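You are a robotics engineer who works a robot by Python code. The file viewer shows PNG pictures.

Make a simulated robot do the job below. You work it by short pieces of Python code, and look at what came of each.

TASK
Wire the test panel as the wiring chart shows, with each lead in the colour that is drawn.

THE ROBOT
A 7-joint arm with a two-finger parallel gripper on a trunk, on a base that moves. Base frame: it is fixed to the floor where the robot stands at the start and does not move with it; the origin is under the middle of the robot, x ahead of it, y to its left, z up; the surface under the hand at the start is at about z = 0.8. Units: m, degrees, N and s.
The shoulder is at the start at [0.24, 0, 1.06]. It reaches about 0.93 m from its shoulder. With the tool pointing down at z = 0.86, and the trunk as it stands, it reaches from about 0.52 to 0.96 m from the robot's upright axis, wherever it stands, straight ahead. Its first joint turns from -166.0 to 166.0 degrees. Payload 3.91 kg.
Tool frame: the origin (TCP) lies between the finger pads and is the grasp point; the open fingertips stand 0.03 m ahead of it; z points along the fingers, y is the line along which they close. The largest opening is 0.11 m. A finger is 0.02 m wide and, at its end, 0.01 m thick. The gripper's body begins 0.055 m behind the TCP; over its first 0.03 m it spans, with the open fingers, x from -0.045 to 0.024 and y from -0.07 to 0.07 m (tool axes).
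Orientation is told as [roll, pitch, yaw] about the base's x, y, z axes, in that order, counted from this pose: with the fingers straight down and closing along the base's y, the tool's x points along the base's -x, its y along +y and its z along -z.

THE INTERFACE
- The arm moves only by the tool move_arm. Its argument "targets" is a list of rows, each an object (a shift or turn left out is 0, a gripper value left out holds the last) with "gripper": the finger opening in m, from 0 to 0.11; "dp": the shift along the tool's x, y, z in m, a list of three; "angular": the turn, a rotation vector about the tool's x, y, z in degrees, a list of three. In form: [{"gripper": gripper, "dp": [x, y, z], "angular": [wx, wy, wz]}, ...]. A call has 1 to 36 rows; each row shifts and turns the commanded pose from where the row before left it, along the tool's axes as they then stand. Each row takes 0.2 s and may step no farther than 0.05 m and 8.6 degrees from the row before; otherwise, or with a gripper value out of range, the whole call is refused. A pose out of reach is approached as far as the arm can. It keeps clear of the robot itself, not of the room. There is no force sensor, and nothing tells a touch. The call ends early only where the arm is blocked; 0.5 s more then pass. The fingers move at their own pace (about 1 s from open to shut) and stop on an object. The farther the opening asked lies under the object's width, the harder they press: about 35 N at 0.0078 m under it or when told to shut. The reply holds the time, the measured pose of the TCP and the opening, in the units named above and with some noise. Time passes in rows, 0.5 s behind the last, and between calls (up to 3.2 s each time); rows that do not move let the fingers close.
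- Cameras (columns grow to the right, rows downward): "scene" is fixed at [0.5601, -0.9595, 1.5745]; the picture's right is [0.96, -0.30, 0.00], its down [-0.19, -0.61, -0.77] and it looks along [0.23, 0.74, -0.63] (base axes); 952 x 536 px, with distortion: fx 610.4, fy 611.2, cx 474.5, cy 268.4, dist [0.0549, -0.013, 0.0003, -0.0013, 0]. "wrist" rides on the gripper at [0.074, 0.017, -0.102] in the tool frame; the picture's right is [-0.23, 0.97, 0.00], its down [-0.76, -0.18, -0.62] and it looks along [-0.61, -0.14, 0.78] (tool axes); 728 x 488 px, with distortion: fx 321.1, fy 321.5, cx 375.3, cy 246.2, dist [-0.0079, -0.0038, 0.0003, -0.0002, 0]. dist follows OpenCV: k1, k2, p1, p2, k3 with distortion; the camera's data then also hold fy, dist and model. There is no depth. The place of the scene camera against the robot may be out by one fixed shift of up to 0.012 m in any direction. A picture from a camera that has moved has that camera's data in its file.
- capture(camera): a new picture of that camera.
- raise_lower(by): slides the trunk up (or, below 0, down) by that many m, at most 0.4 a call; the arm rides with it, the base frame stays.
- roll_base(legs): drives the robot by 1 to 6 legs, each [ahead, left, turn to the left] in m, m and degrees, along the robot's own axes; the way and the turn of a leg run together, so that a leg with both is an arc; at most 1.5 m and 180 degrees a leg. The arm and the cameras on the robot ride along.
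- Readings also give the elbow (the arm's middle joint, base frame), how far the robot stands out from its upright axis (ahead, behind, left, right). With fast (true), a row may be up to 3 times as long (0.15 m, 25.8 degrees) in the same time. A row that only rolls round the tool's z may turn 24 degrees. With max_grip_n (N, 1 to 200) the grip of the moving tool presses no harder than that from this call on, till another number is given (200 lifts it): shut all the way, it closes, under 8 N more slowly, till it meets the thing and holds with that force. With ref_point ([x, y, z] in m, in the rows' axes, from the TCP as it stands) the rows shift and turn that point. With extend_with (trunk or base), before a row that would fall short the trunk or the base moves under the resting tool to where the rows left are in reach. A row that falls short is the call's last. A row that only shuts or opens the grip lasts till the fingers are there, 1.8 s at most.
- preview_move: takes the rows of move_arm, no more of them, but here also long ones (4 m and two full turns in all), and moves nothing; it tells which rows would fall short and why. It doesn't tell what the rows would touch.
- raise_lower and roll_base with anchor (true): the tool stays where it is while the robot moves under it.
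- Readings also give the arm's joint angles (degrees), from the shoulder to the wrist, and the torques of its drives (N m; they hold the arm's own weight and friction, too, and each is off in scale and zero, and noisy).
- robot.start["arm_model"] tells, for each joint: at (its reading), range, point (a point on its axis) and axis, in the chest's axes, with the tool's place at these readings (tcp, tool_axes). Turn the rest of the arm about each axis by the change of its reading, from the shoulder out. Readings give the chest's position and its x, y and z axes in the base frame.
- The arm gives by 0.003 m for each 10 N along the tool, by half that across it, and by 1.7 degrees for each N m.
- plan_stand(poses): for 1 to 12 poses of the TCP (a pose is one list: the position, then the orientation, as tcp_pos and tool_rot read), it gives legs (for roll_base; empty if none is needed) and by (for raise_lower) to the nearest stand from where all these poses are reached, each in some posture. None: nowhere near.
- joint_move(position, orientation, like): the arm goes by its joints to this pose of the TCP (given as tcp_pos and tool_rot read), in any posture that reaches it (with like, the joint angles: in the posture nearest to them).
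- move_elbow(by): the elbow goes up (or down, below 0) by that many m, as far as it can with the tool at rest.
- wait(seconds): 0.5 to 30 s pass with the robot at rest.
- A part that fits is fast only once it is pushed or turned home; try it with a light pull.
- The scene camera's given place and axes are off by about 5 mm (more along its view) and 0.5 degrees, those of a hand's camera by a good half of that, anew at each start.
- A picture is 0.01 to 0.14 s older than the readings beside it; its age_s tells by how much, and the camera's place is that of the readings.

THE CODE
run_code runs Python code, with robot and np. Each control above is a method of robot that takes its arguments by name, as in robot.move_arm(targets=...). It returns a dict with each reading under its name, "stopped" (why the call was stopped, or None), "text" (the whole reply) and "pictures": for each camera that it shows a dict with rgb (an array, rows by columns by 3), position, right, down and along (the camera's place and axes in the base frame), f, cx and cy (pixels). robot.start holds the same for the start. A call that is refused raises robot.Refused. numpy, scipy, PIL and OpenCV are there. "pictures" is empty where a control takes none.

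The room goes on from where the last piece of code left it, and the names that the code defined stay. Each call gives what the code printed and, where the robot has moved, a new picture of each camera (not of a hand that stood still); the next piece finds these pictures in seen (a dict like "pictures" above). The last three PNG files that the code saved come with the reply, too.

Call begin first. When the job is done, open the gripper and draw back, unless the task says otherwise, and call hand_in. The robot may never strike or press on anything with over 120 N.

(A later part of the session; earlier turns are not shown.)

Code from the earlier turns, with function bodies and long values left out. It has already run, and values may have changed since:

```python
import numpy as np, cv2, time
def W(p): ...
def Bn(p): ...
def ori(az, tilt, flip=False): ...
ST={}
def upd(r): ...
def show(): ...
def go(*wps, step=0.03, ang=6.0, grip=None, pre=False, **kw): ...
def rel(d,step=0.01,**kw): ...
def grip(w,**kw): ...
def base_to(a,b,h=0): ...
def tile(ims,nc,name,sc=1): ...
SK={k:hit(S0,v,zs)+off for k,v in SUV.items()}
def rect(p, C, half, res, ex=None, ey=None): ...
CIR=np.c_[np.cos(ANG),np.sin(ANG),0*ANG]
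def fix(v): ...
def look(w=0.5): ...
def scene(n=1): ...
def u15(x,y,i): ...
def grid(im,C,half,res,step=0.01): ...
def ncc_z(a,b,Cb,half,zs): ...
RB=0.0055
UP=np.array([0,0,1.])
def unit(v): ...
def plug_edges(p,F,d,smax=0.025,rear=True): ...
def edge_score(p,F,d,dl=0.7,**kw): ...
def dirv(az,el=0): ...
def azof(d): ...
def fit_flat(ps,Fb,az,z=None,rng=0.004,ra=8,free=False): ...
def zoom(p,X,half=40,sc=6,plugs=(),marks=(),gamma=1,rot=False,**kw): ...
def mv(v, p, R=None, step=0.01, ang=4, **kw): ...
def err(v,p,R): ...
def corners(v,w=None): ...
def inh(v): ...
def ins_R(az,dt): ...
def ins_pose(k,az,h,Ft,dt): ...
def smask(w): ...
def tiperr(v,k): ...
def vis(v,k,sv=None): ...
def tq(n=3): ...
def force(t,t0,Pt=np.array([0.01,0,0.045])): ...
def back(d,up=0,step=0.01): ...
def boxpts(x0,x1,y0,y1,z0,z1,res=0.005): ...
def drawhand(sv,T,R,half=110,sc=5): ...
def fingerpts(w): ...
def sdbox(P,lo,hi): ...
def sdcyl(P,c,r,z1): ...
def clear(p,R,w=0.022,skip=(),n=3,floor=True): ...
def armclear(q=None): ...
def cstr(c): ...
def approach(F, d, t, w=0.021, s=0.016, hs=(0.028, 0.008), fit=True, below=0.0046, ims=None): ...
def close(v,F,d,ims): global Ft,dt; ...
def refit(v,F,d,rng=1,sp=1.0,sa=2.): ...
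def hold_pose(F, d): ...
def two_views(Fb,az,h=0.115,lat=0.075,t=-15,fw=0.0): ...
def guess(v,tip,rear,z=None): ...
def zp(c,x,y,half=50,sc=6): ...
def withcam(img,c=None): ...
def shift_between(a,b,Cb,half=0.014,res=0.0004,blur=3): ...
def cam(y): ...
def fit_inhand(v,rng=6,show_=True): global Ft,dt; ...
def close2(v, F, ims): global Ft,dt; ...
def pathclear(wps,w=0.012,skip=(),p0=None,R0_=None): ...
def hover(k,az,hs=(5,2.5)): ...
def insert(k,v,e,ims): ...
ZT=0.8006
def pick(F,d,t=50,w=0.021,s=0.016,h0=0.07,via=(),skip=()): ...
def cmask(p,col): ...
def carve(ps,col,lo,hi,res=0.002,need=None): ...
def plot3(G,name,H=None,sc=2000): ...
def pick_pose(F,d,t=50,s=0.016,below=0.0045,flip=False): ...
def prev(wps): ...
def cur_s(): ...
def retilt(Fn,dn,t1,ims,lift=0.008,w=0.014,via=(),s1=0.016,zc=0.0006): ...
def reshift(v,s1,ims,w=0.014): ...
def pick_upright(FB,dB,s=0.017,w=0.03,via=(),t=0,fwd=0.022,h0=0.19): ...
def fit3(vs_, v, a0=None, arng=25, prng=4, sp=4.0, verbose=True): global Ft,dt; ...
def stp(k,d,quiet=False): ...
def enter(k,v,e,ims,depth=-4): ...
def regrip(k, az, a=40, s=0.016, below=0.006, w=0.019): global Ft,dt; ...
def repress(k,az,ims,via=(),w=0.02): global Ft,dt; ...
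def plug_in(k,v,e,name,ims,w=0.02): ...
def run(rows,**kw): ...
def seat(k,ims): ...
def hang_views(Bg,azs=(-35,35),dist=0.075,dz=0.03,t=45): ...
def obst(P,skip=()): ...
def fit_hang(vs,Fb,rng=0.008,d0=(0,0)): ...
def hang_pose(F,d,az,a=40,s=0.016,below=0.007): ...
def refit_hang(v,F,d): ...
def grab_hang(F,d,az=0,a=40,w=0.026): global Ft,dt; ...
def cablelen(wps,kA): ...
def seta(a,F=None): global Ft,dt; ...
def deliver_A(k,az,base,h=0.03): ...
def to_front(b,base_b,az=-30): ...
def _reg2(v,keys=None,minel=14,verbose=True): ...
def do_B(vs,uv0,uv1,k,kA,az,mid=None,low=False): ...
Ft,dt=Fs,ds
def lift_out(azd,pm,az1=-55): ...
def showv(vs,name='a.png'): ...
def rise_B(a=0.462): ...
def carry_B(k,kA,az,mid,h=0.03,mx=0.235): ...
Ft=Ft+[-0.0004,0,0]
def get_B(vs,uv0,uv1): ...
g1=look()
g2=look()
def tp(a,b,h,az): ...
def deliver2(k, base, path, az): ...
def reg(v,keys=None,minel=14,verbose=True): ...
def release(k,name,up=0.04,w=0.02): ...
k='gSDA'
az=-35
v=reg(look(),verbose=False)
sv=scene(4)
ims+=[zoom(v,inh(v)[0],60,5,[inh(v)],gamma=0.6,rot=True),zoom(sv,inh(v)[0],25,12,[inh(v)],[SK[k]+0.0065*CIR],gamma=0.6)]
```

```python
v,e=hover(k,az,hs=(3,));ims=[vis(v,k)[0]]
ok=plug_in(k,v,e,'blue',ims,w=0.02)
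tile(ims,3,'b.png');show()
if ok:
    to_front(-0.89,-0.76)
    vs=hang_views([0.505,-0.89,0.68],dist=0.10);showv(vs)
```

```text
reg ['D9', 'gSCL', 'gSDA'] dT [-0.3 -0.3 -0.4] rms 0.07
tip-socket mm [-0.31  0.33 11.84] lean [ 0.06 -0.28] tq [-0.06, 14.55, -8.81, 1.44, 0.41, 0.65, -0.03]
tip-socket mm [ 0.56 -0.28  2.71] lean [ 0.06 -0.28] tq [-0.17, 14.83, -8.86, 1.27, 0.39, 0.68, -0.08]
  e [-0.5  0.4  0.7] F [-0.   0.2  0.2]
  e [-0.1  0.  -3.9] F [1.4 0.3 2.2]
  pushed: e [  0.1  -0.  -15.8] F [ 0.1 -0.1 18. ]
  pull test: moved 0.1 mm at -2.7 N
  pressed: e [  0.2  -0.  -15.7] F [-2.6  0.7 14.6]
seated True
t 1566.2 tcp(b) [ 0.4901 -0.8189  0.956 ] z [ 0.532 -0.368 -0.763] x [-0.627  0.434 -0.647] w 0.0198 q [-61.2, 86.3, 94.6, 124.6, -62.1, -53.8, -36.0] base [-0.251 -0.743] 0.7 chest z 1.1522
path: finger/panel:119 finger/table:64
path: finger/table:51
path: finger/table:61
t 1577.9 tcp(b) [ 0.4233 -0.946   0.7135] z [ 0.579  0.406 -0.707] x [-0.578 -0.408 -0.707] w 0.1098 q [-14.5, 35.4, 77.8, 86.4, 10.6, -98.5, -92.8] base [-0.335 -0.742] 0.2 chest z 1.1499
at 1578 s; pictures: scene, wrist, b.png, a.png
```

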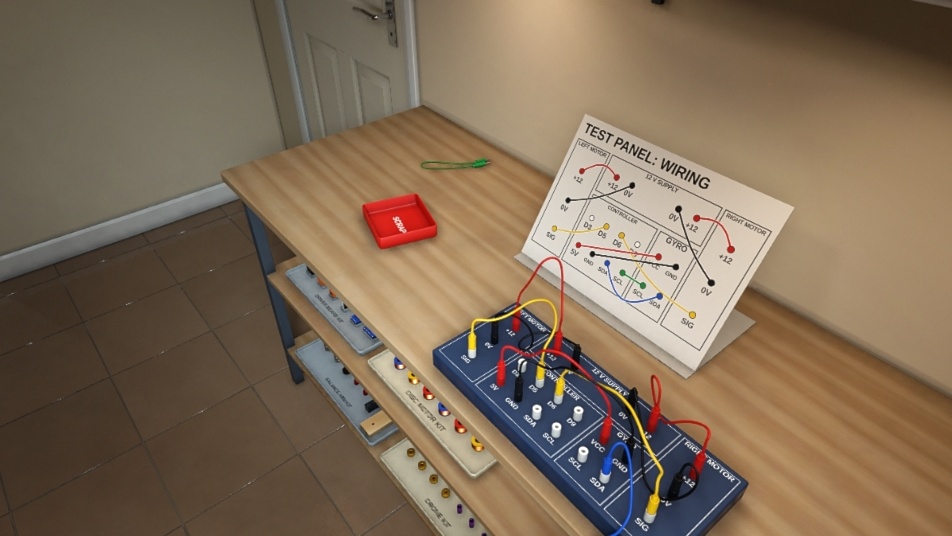

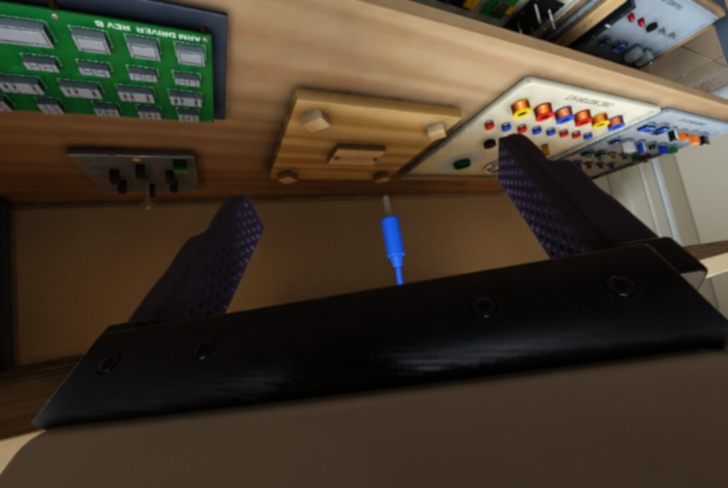

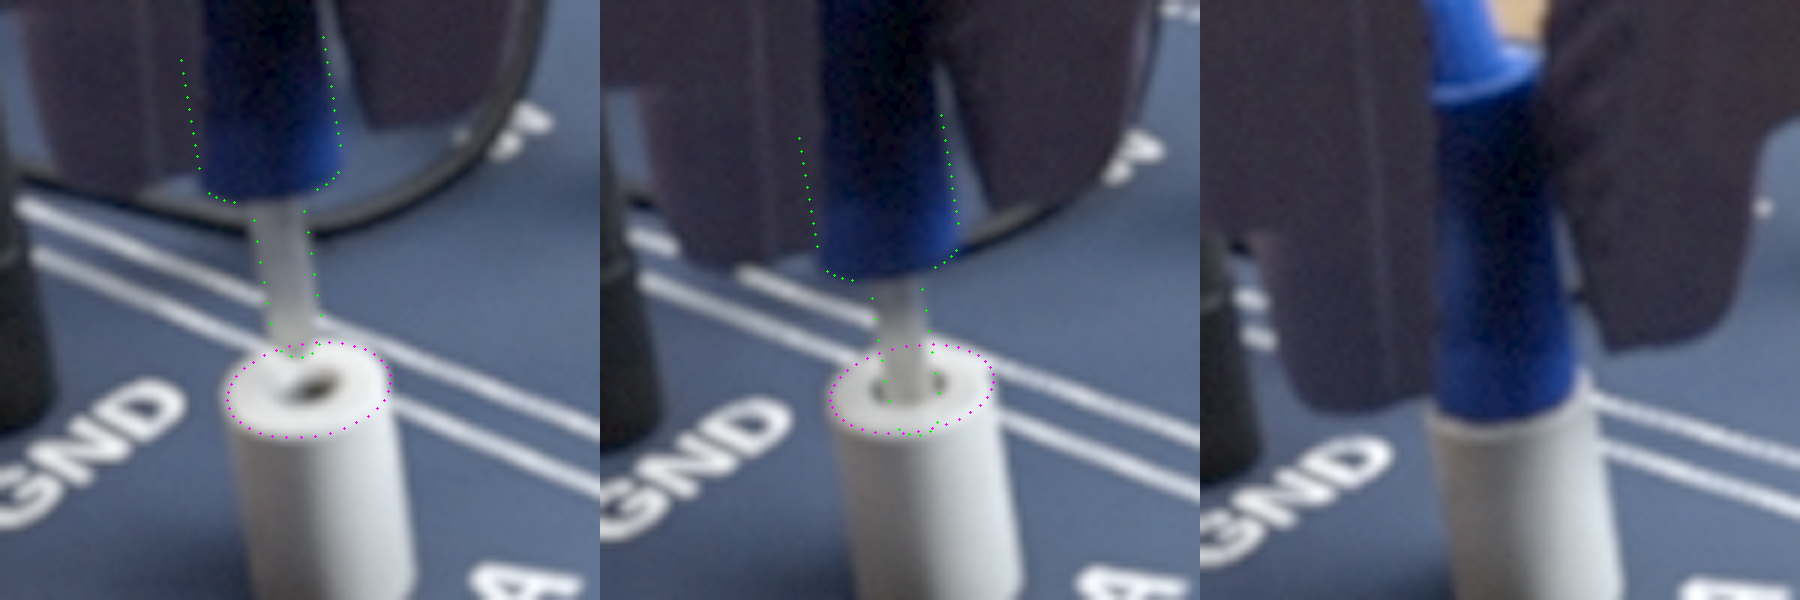

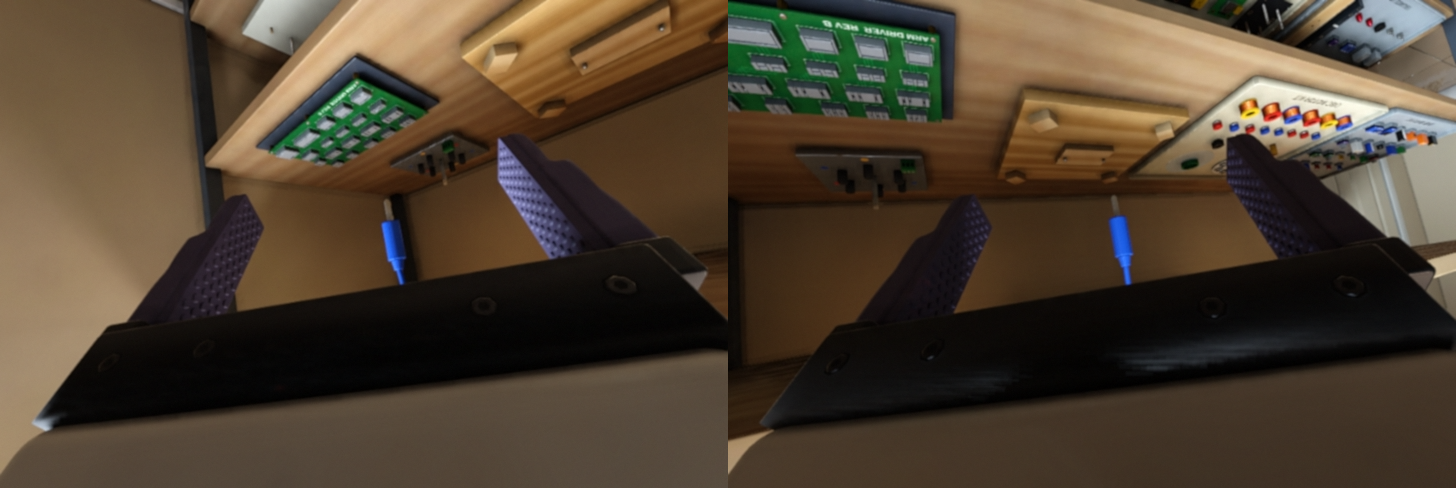

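```python
v,ims=get_B(vs,(391,222),(390,217))
ims.append(fit_inhand(v,4));tile(ims,2,'b.png')
rise_B()
k='SDA';az=5
pb=Bn(ins_pose(k,az,0.012,Ft,dt)[0])
carry_B(k,'gSDA',az,[[0.47,-0.77,0.94],[0.50,pb[1]-0.003,pb[2]]],h=0.012)
v=look();ims=[fit_inhand(v,4)]
v,e=hover(k,az);tile(ims+vis(v,k),3,'a.png')
```

```text
[ 0.5038 -0.8894  0.6904] [array([0. , 0.1]), array([-0. , -0.2])]
hanging [ 0.5035 -0.8904  0.6906] lean [1.8 1. ] score 8.8
grasp box/table:37 finger/table:38 rail/table:47
path: finger/table:73
  refit [-0.1 -0.5] score 8.6
err mm [-0.2  0.1 -0.4] deg [-0.08 -0.05 -0.15] w 0.026 tq [-0.17, 10.81, -5.46, 6.55, 0.69, 0.36, -0.05]
  refit [ 0.1 -0.5] score 7.7
width 0.01
  inhand fit [5.4  0.29 0.08] score 8.0 Ft [0.0084 0.0001 0.0413] a 40.0 s 20.5 below 6.8
t 1587.4 tcp(b) [ 0.4825 -0.8913  0.7232] z [ 0.667  0.016 -0.745] x [-0.745  0.005 -0.667] w 0.01 q [-38.6, 42.1, 90.3, 94.4, -6.4, -70.3, -59.7] base [-0.335 -0.742] 0.2 chest z 1.149
  inhand fit [-0.    0.3   0.07] score 8.0 Ft [0.0084 0.0001 0.0413] a 40.0 s 20.5 below 6.8
path: finger/table:39 finger/table:24 finger/table:21
t 1593.3 tcp(b) [ 0.4638 -0.8895  0.9395] z [ 0.667  0.016 -0.745] x [-0.745  0.005 -0.667] w 0.01 q [-37.0, 81.5, 93.0, 113.8, -39.9, -82.6, -79.2] base [-0.335 -0.742] 0.2 chest z 1.1497
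[ 0.2102 -0.5523  1.0969]
finger/GND:13 finger/SCL:16 finger/panel:26
cable 0.1436871756061752 every row is in reach
path: finger/gSDA:88 finger/GND:58 finger/GND:22
t 1597.8 tcp(b) [ 0.5592 -0.729   0.9219] z [ 0.638  0.054 -0.768] x [-0.766 -0.063 -0.64 ] w 0.01 q [-48.8, 81.4, 92.7, 97.8, -46.9, -66.4, -61.3] base [-0.335 -0.742] 0.2 chest z 1.1497
[(191, 'GND'), (203, 'V5')]
  inhand fit [-0.17  0.35  0.04] score 9.8 Ft [0.0083 0.0001 0.0412] a 40.0 s 20.3 below 6.8
reg ['D3', 'D9', 'SDA', 'SCL', 'gSCL'] dT [-0.1 -0.1  0.3] rms 0.14
tip-socket mm [ 0.75 -0.81 12.28] lean [-0.12  0.03] tq [-0.15, 16.35, -8.62, 1.64, 0.67, 0.35, -0.05]
tip-socket mm [-1.5  -0.82  4.32] lean [-0.12  0.  ] tq [-0.12, 16.79, -8.87, 1.58, 0.67, 0.34, -0.07]
tip-socket mm [0.58 0.63 3.09] lean [-0.13  0.05] tq [-0.12, 16.81, -8.97, 1.71, 0.69, 0.33, -0.09]
at 1602 s; pictures: scene, wrist, b.png, a.png
```

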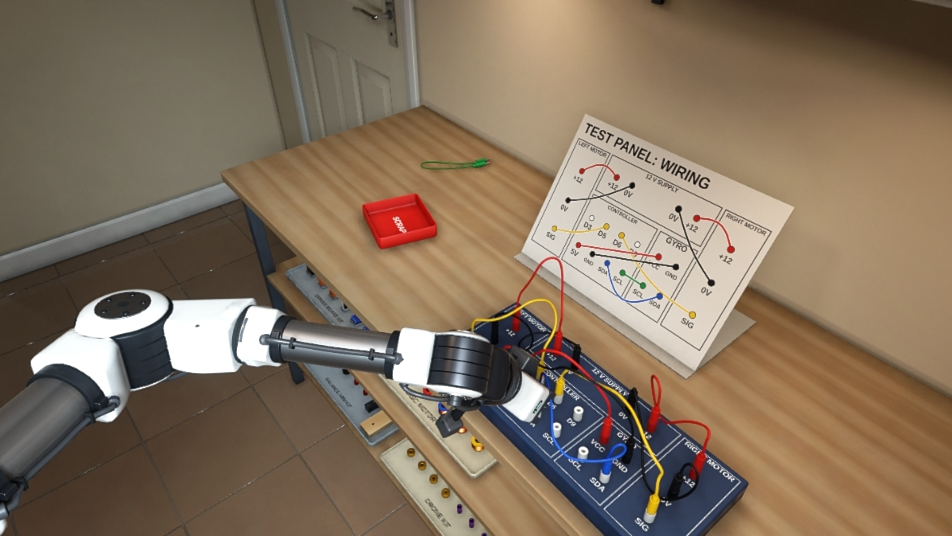

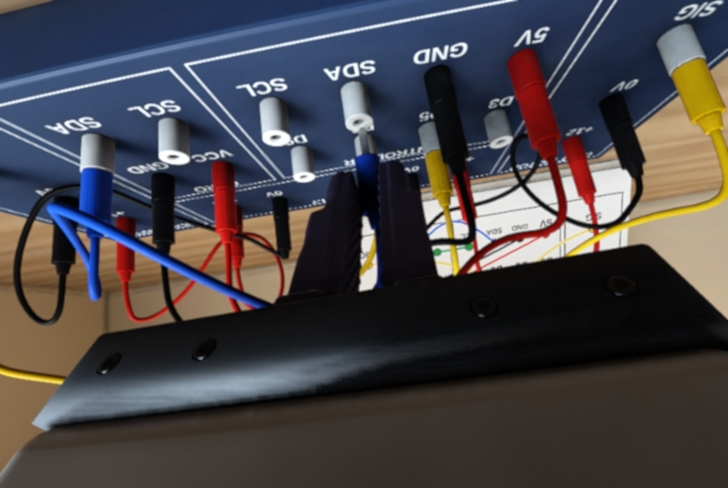

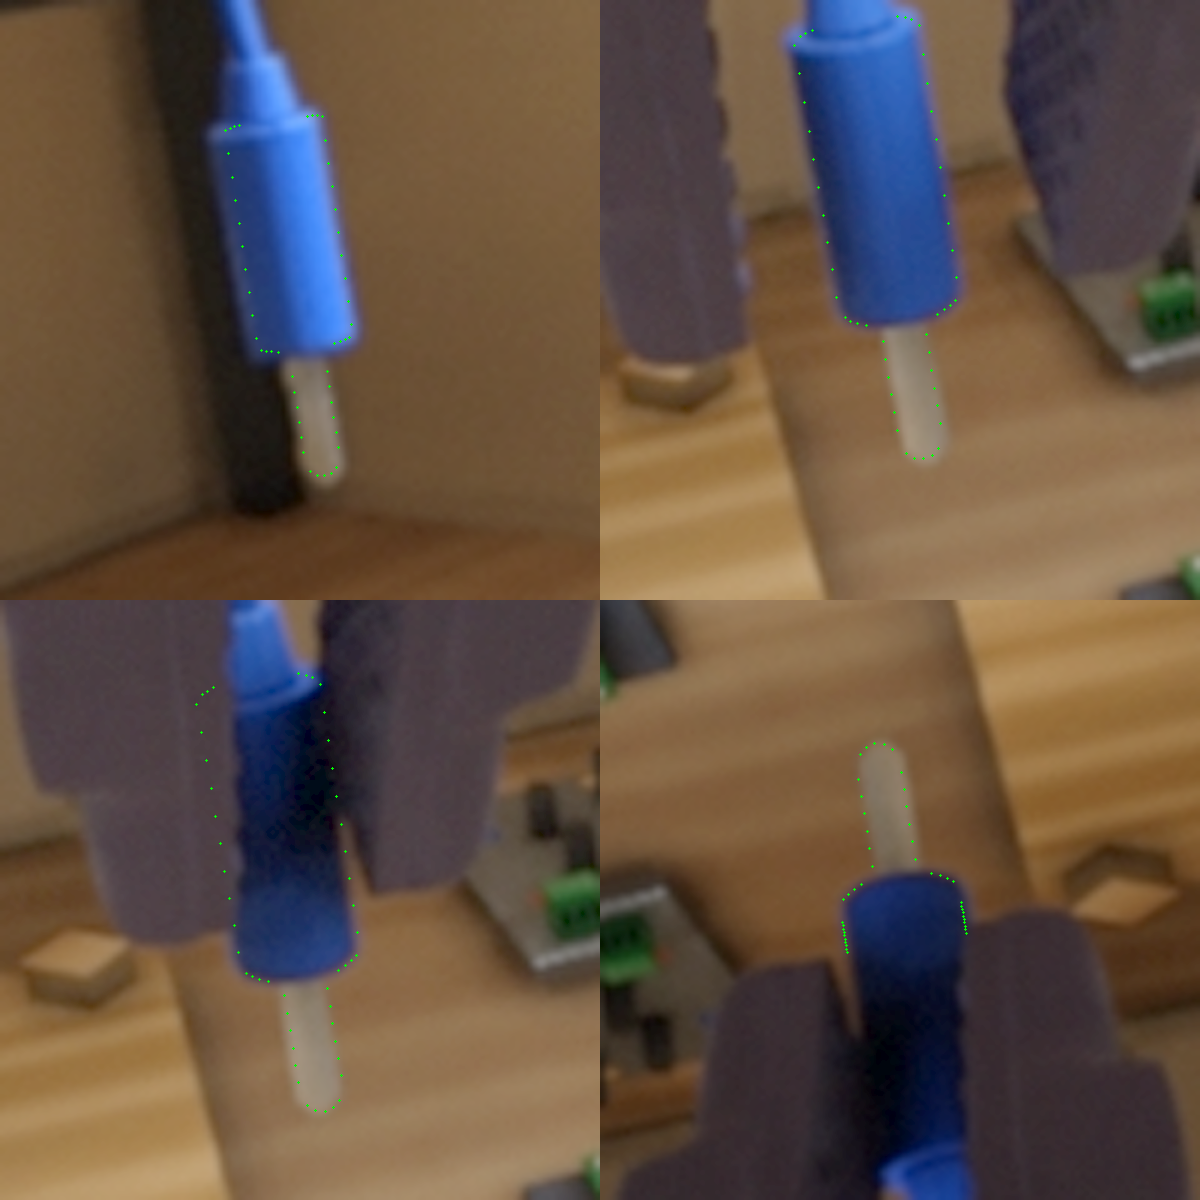

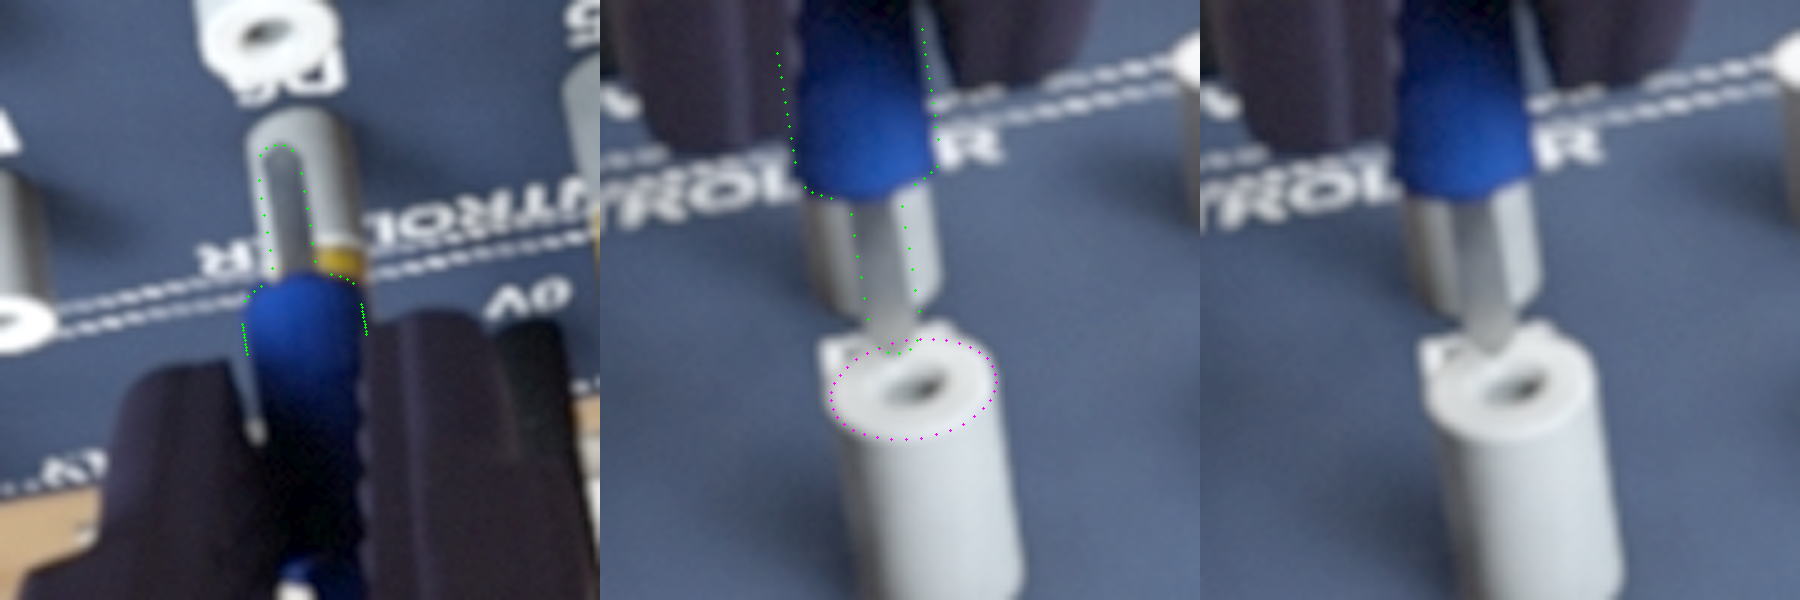

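```python
ims=[];ok=plug_in(k,v,e,'blue',ims,w=0.02)
tile(ims,3,'a.png');show()
```

```text
e [0.5 0.5 0.3] F [-0.4 -0.1  0.4]
  e [ 0.1 -0.  -3.9] F [-0.6 -0.6  2.7]
  pushed: e [ -0.1   0.1 -15.3] F [-0.2 -0.2 16.9]
  pull test: moved -0.1 mm at -2.3 N
  pressed: e [  0.2  -0.  -15.5] F [-1.   0.1 13.9]
seated True
t 1632.3 tcp(b) [ 0.4824 -0.7322  0.9587] z [ 0.638  0.055 -0.768] x [-0.765 -0.07  -0.64 ] w 0.0199 q [-56.7, 83.0, 91.5, 114.9, -46.7, -74.3, -67.7] base [-0.335 -0.742] 0.2 chest z 1.1547
at 1632 s; pictures: scene, wrist, a.png
```

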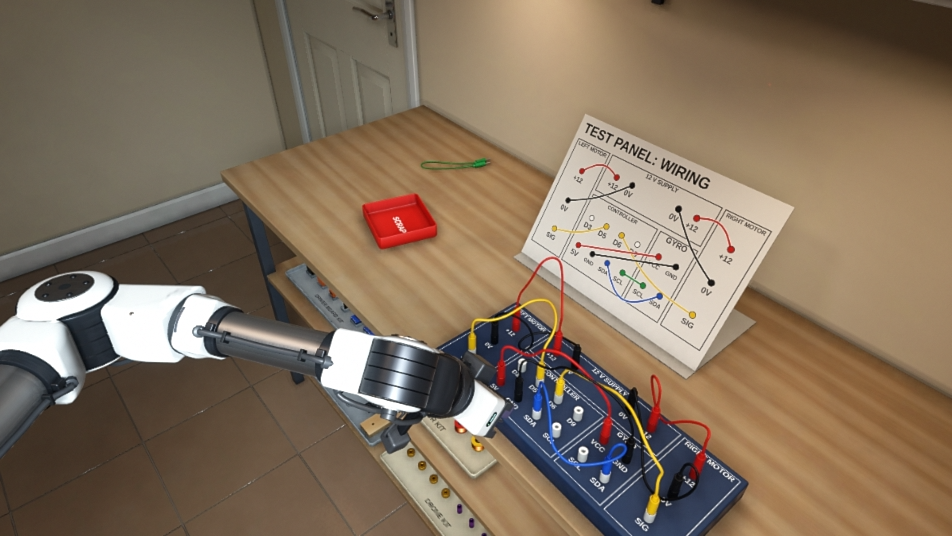

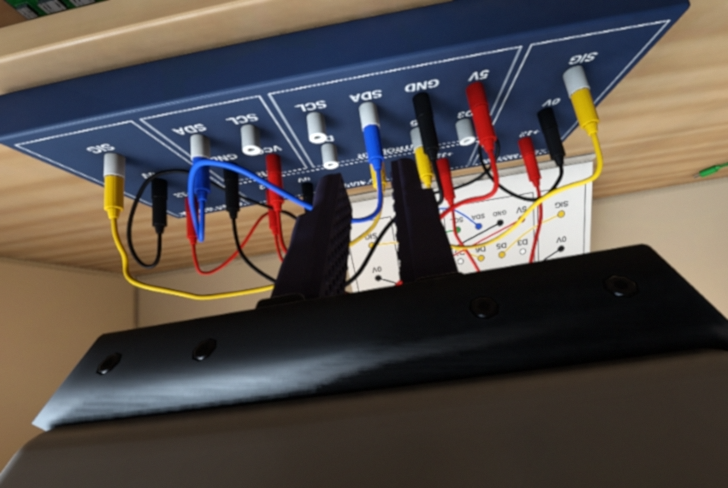

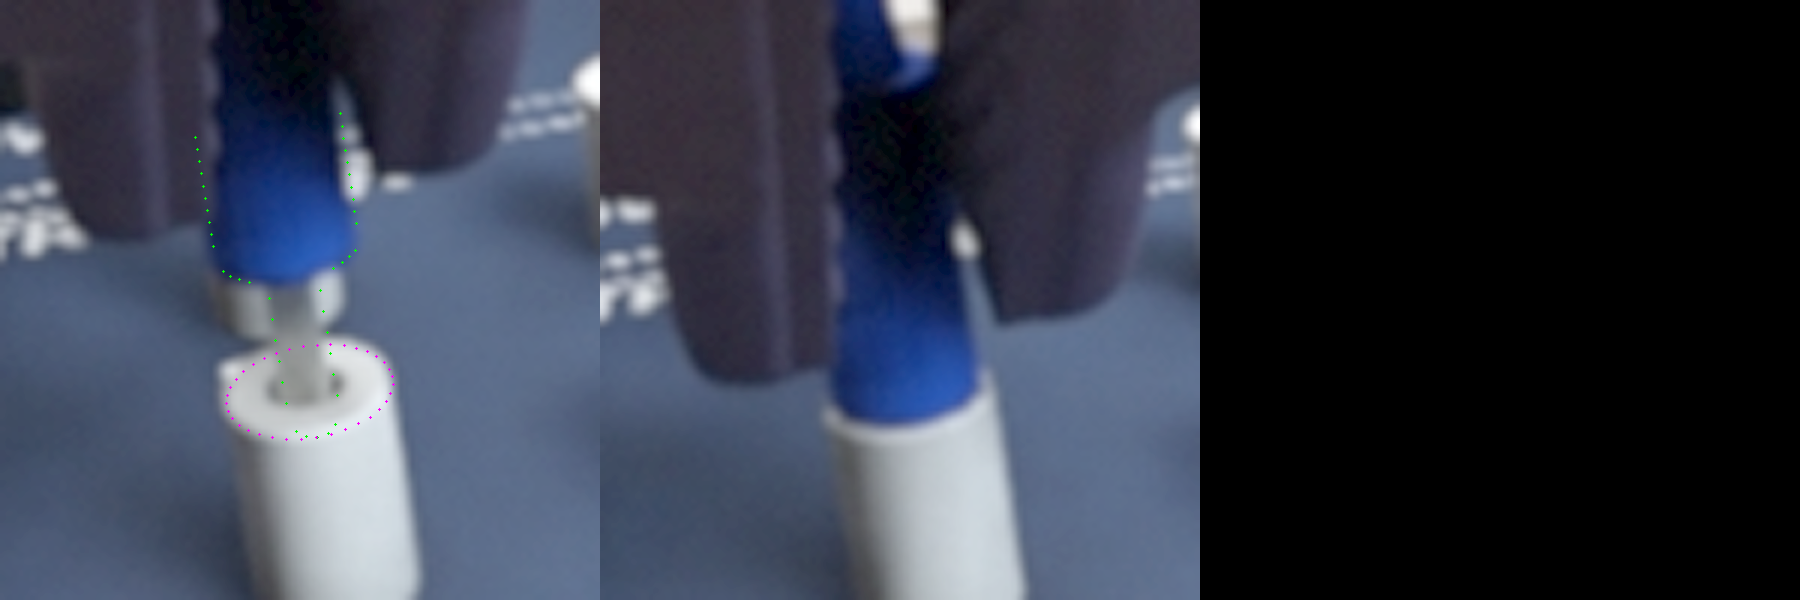

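```python
cv=[]
for p_,a_,t_ in (([0.48,-0.71,0.99],-45,40),([0.46,-0.79,0.97],0,45),([0.48,-0.88,0.99],40,40),([0.56,-0.80,1.04],0,5)):
    if pathclear([(p_,ori(a_,t_))],0.11)<15: raise Exception('p')
    go((p_,ori(a_,t_)),grip=0.11,step=0.02,ang=7);cv.append(look())
tile([u['rgb'][::-1,::-1] for u in cv],2,'b.png')
G=carve(cv,'blue',(0.49,-0.92,0.845),(0.64,-0.70,1.0),0.002,need=3)
plot3(G,'a.png',H=np.array([Bn(SK[kk]) for kk in ('SDA','SCL','gSCL','gSDA')]),sc=3000)
for b in np.arange(-0.88,-0.71,0.01):
    m=np.abs(G[:,1]-b)<0.003
    if m.any(): print('%.2f'%b,G[m].mean(0).round(3),m.sum())
```

```text
path: finger/GND:82
path: finger/GND:83
path: finger/RSIG:84
path: finger/RSIG:85
-0.87 [ 0.588 -0.869  0.902] 79
-0.86 [ 0.578 -0.86   0.88 ] 609
-0.85 [ 0.568 -0.851  0.881] 104
-0.84 [ 0.543 -0.84   0.886] 28
-0.83 [ 0.534 -0.83   0.888] 34
-0.82 [ 0.531 -0.82   0.891] 35
-0.81 [ 0.53  -0.81   0.895] 19
-0.80 [ 0.532 -0.8    0.901] 28
-0.79 [ 0.538 -0.79   0.909] 40
-0.78 [ 0.546 -0.78   0.914] 25
-0.77 [ 0.554 -0.77   0.921] 14
-0.76 [ 0.561 -0.76   0.925] 14
-0.75 [ 0.566 -0.75   0.928] 17
-0.74 [ 0.572 -0.74   0.927] 15
-0.73 [ 0.579 -0.729  0.878] 356
-0.72 [ 0.58  -0.722  0.872] 83
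at 1642 s; pictures: scene, wrist, b.png, a.png
```

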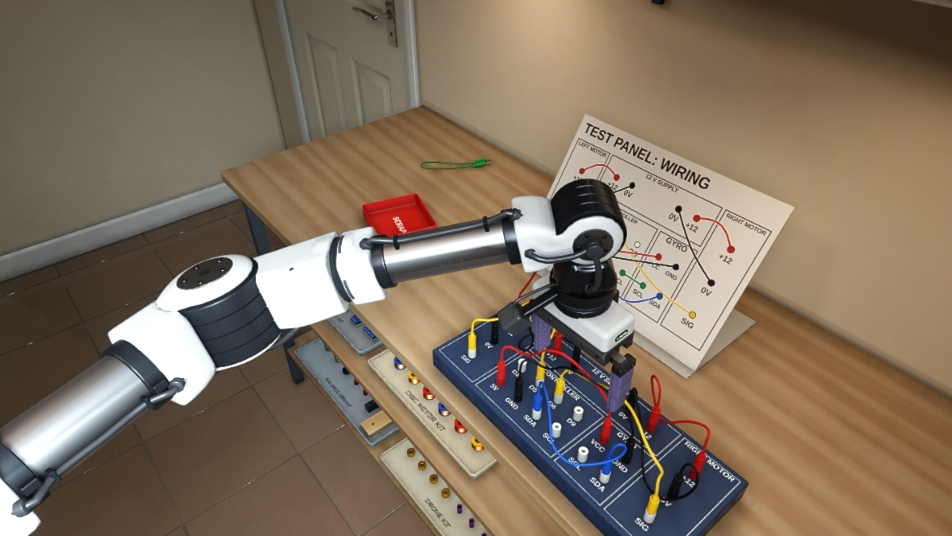

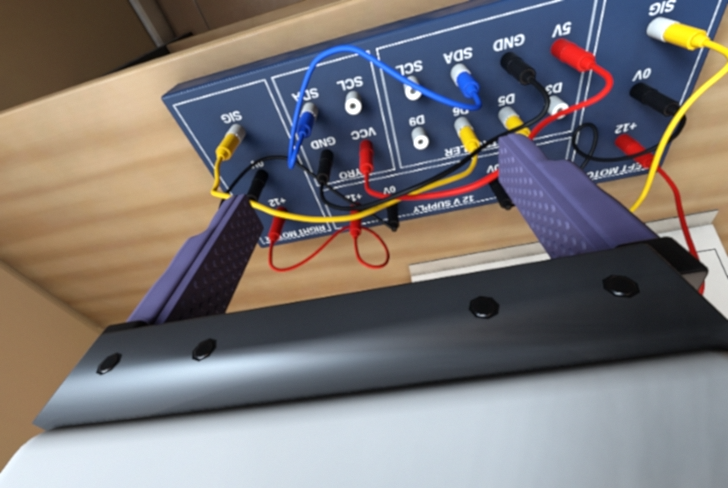

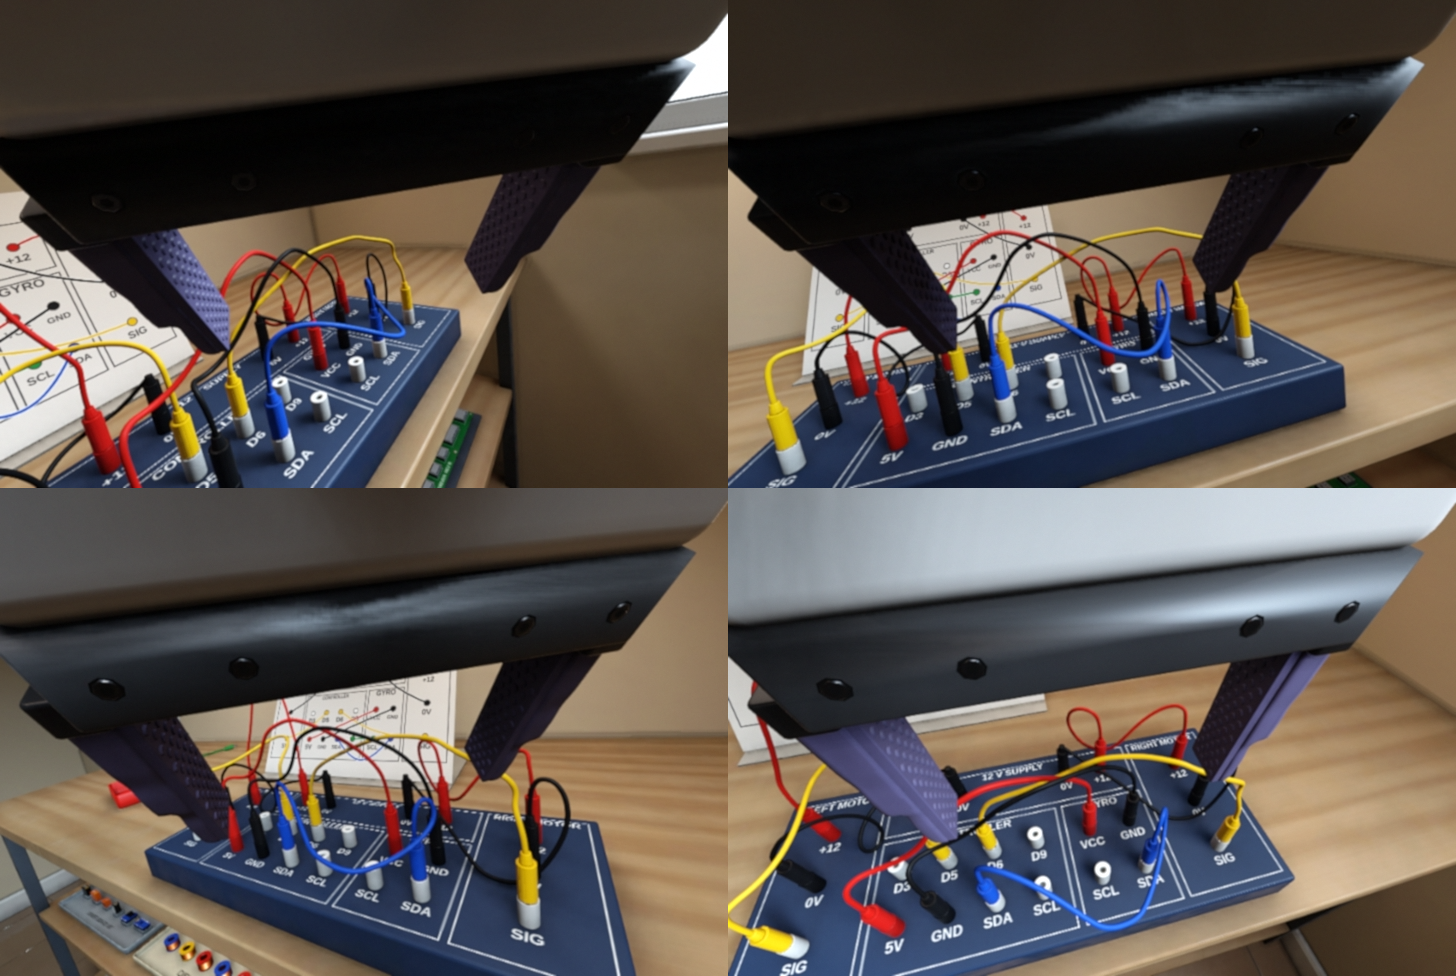

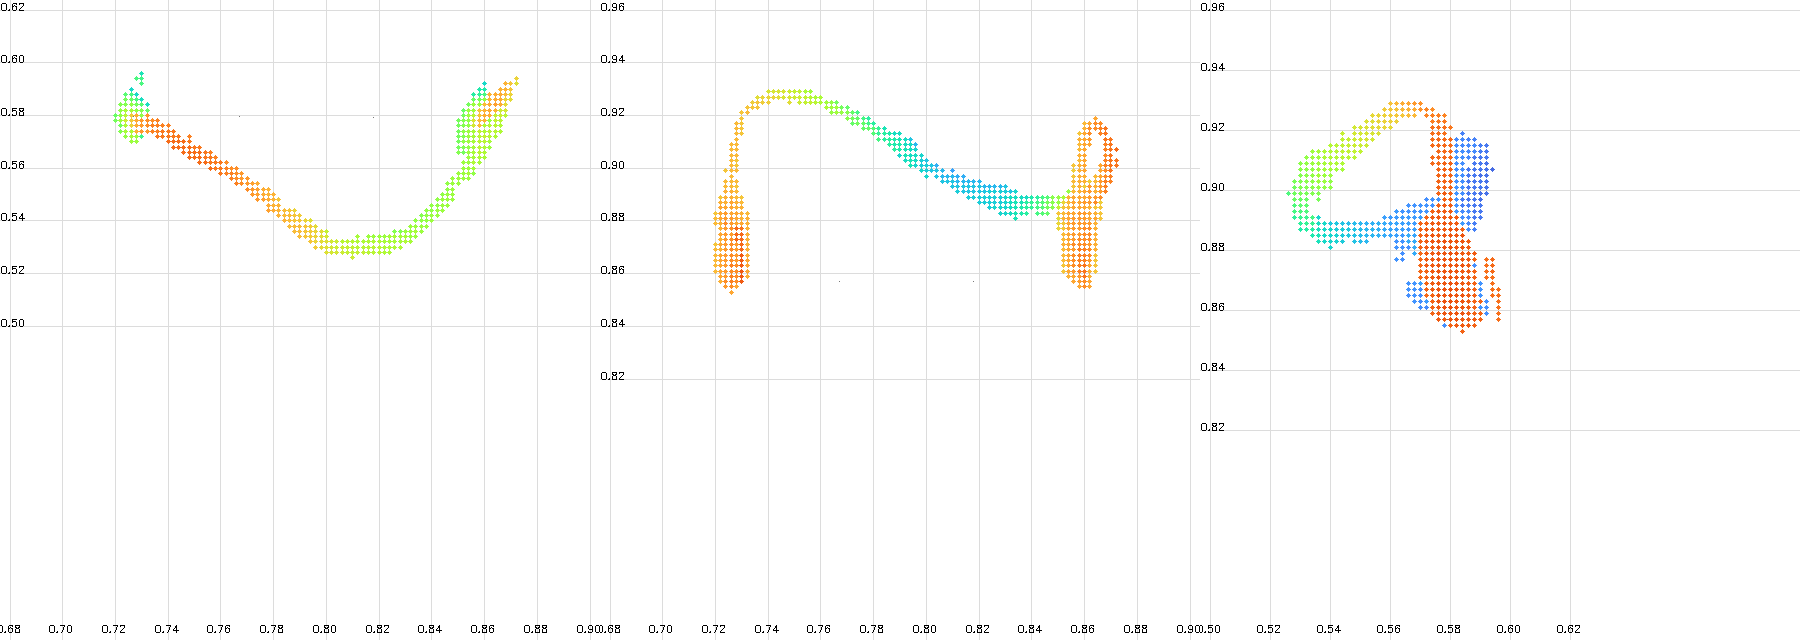

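```python
go(([0.46,-0.76,1.12],ori(0,15)),step=0.025)
upd(robot.roll_base(legs=[[0,0.62,0]]));base_to(0.04,-0.08);show()
wps=[([0.90,-0.06,1.02],ori(-20,10)),([0.97,-0.04,0.92],ori(-36,5))]
t=prev(wps);print(t);pathclear(wps,0.11)
go(*wps,grip=0.11,step=0.025);g3=look();show()
wps=[([0.96,-0.04,0.91],ori(-110,-10))]
go(*wps,grip=0.11,step=0.025,ang=7);g4=look();show()
C=W([0.99,-0.03,ZT+0.003])
tile([grid(rect(u,C,0.10,0.00025),C,0.10,0.00025,0.02) for u in (g3,g4)],2,'a.png')
G=carve([g1,g2,g3,g4],'green',(0.90,-0.09,0.80),(1.03,0.06,0.83),0.001,need=3)
for a in np.arange(0.93,1.01,0.01):
    m=np.abs(G[:,0]-a)<0.0008;g=G[m]
    if len(g):
        mid=(g[:,1].min()+g[:,1].max())/2;print('%.2f'%a,g[g[:,1]<mid].mean(0).round(4),g[g[:,1]>mid].mean(0).round(4))
```

```text
t 1651.5 tcp(b) [ 0.84   -0.1035  1.1207] z [ 0.261 -0.    -0.965] x [-0.965  0.007 -0.261] w 0.1099 q [-44.9, 94.2, 69.8, 97.7, -84.7, -100.4, -51.3] base [ 0.045 -0.081] 0.2 chest z 1.1568
every row is in reach
path: wrist/shelf:27 finger/table:89
t 1654.7 tcp(b) [ 0.9717 -0.0387  0.9188] z [ 0.074 -0.053 -0.996] x [-0.809  0.581 -0.091] w 0.1099 q [-31.1, 81.0, 80.3, 54.5, -78.2, -87.7, 13.4] base [ 0.046 -0.081] 0.2 chest z 1.165
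t 1658.3 tcp(b) [ 0.9584 -0.0415  0.911 ] z [ 0.053  0.169 -0.984] x [0.34  0.924 0.177] w 0.1099 q [-29.8, 85.6, 90.3, 59.1, -76.3, -89.6, 80.6] base [ 0.046 -0.081] 0.2 chest z 1.1587
0.94 [ 0.94   -0.0071  0.8067] [ 0.94   -0.0039  0.816 ]
0.95 [ 0.95   -0.0147  0.8062] [ 0.95   -0.0124  0.8116]
0.96 [ 0.96   -0.0209  0.8077] [0.96   0.0174 0.8096]
0.97 [ 0.97   -0.0277  0.8088] [0.97   0.0061 0.8064]
0.98 [ 0.98   -0.0343  0.8089] [ 0.98   -0.0049  0.8067]
0.99 [ 0.99   -0.0412  0.8094] [ 0.99   -0.0154  0.8076]
1.00 [ 1.     -0.048   0.8106] [ 1.     -0.026   0.8075]
at 1658 s; pictures: scene, wrist, a.png
```

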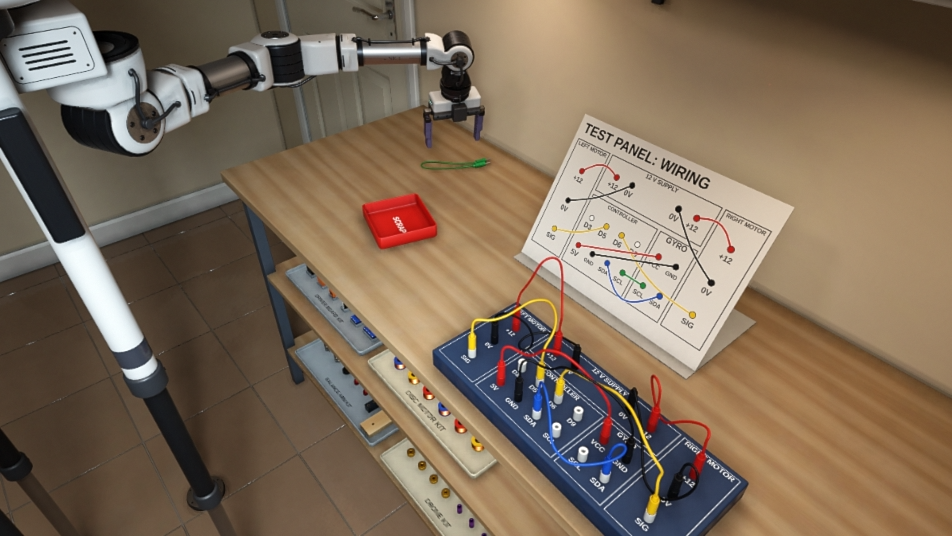

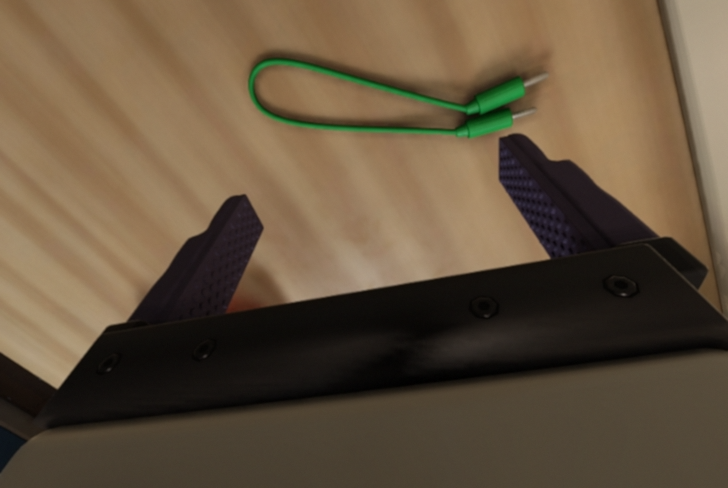

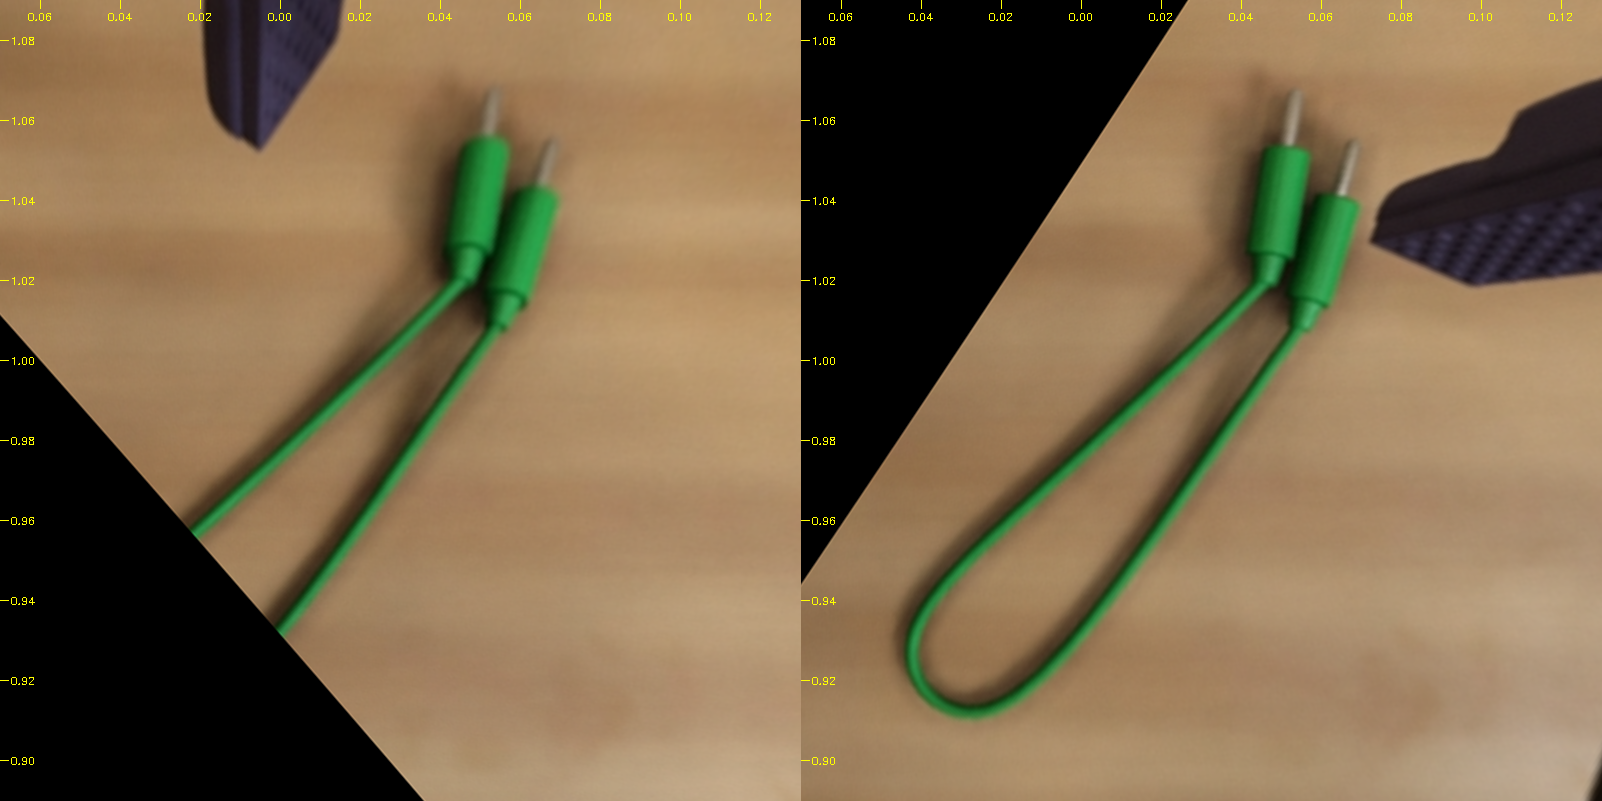

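```python
R=ori(-35,0);P=np.array([0.975,-0.031,0.833])
print(cstr(clear(W(P),R,0.012)))
go((P+[0,0,0.04],R),grip=0.012,step=0.02,ang=7);v=look()
mv(v,W(P+[0,0,0.012]),R,step=0.006);v=look();ims=[zoom(v,W([0.975,-0.031,0.808]),100,3,marks=[W([0.975,-0.031,0.808])],gamma=0.7)]
mv(v,W(P),R,step=0.004);v=look();err(v,W(P),R)
grip(0.006);rel([-0.025,-0.035,0],step=0.005);v=look();ims.append(zoom(v,v['T']-0.025*UP,100,3,gamma=0.7))
grip(0.012);rel([0,0,0.03],step=0.008);go((Bn(ST['p'])+[0.01,0,0.045],ori(-50,0)),grip=0.11,step=0.02);g3=look()
go(([0.96,-0.08,0.91],ori(-130,-15)),grip=0.11,step=0.025,ang=7);g4=look();show()
C=W([0.98,-0.06,ZT+RB])
tile([grid(rect(u,C,0.09,0.0003),C,0.09,0.0003,0.02)[:600,:600] for u in (g3,g4)]+ims,2,'a.png')
```

```text
finger/table:2 rail/table:87 wrist/wall:90
err mm [ 0.5 -0.6 -0.6] deg [ 0.23 -0.12  0.18] w 0.0116 tq [-0.19, 21.9, -4.75, 1.99, 0.05, 0.0, -0.1]
t 1675.7 tcp(b) [ 0.9594 -0.0803  0.909 ] z [ 0.167  0.198 -0.966] x [0.618 0.742 0.259] w 0.11 q [-29.2, 84.5, 91.3, 66.1, -70.5, -86.0, 91.7] base [ 0.046 -0.081] 0.2 chest z 1.1664
at 1676 s; pictures: scene, wrist, a.png
```

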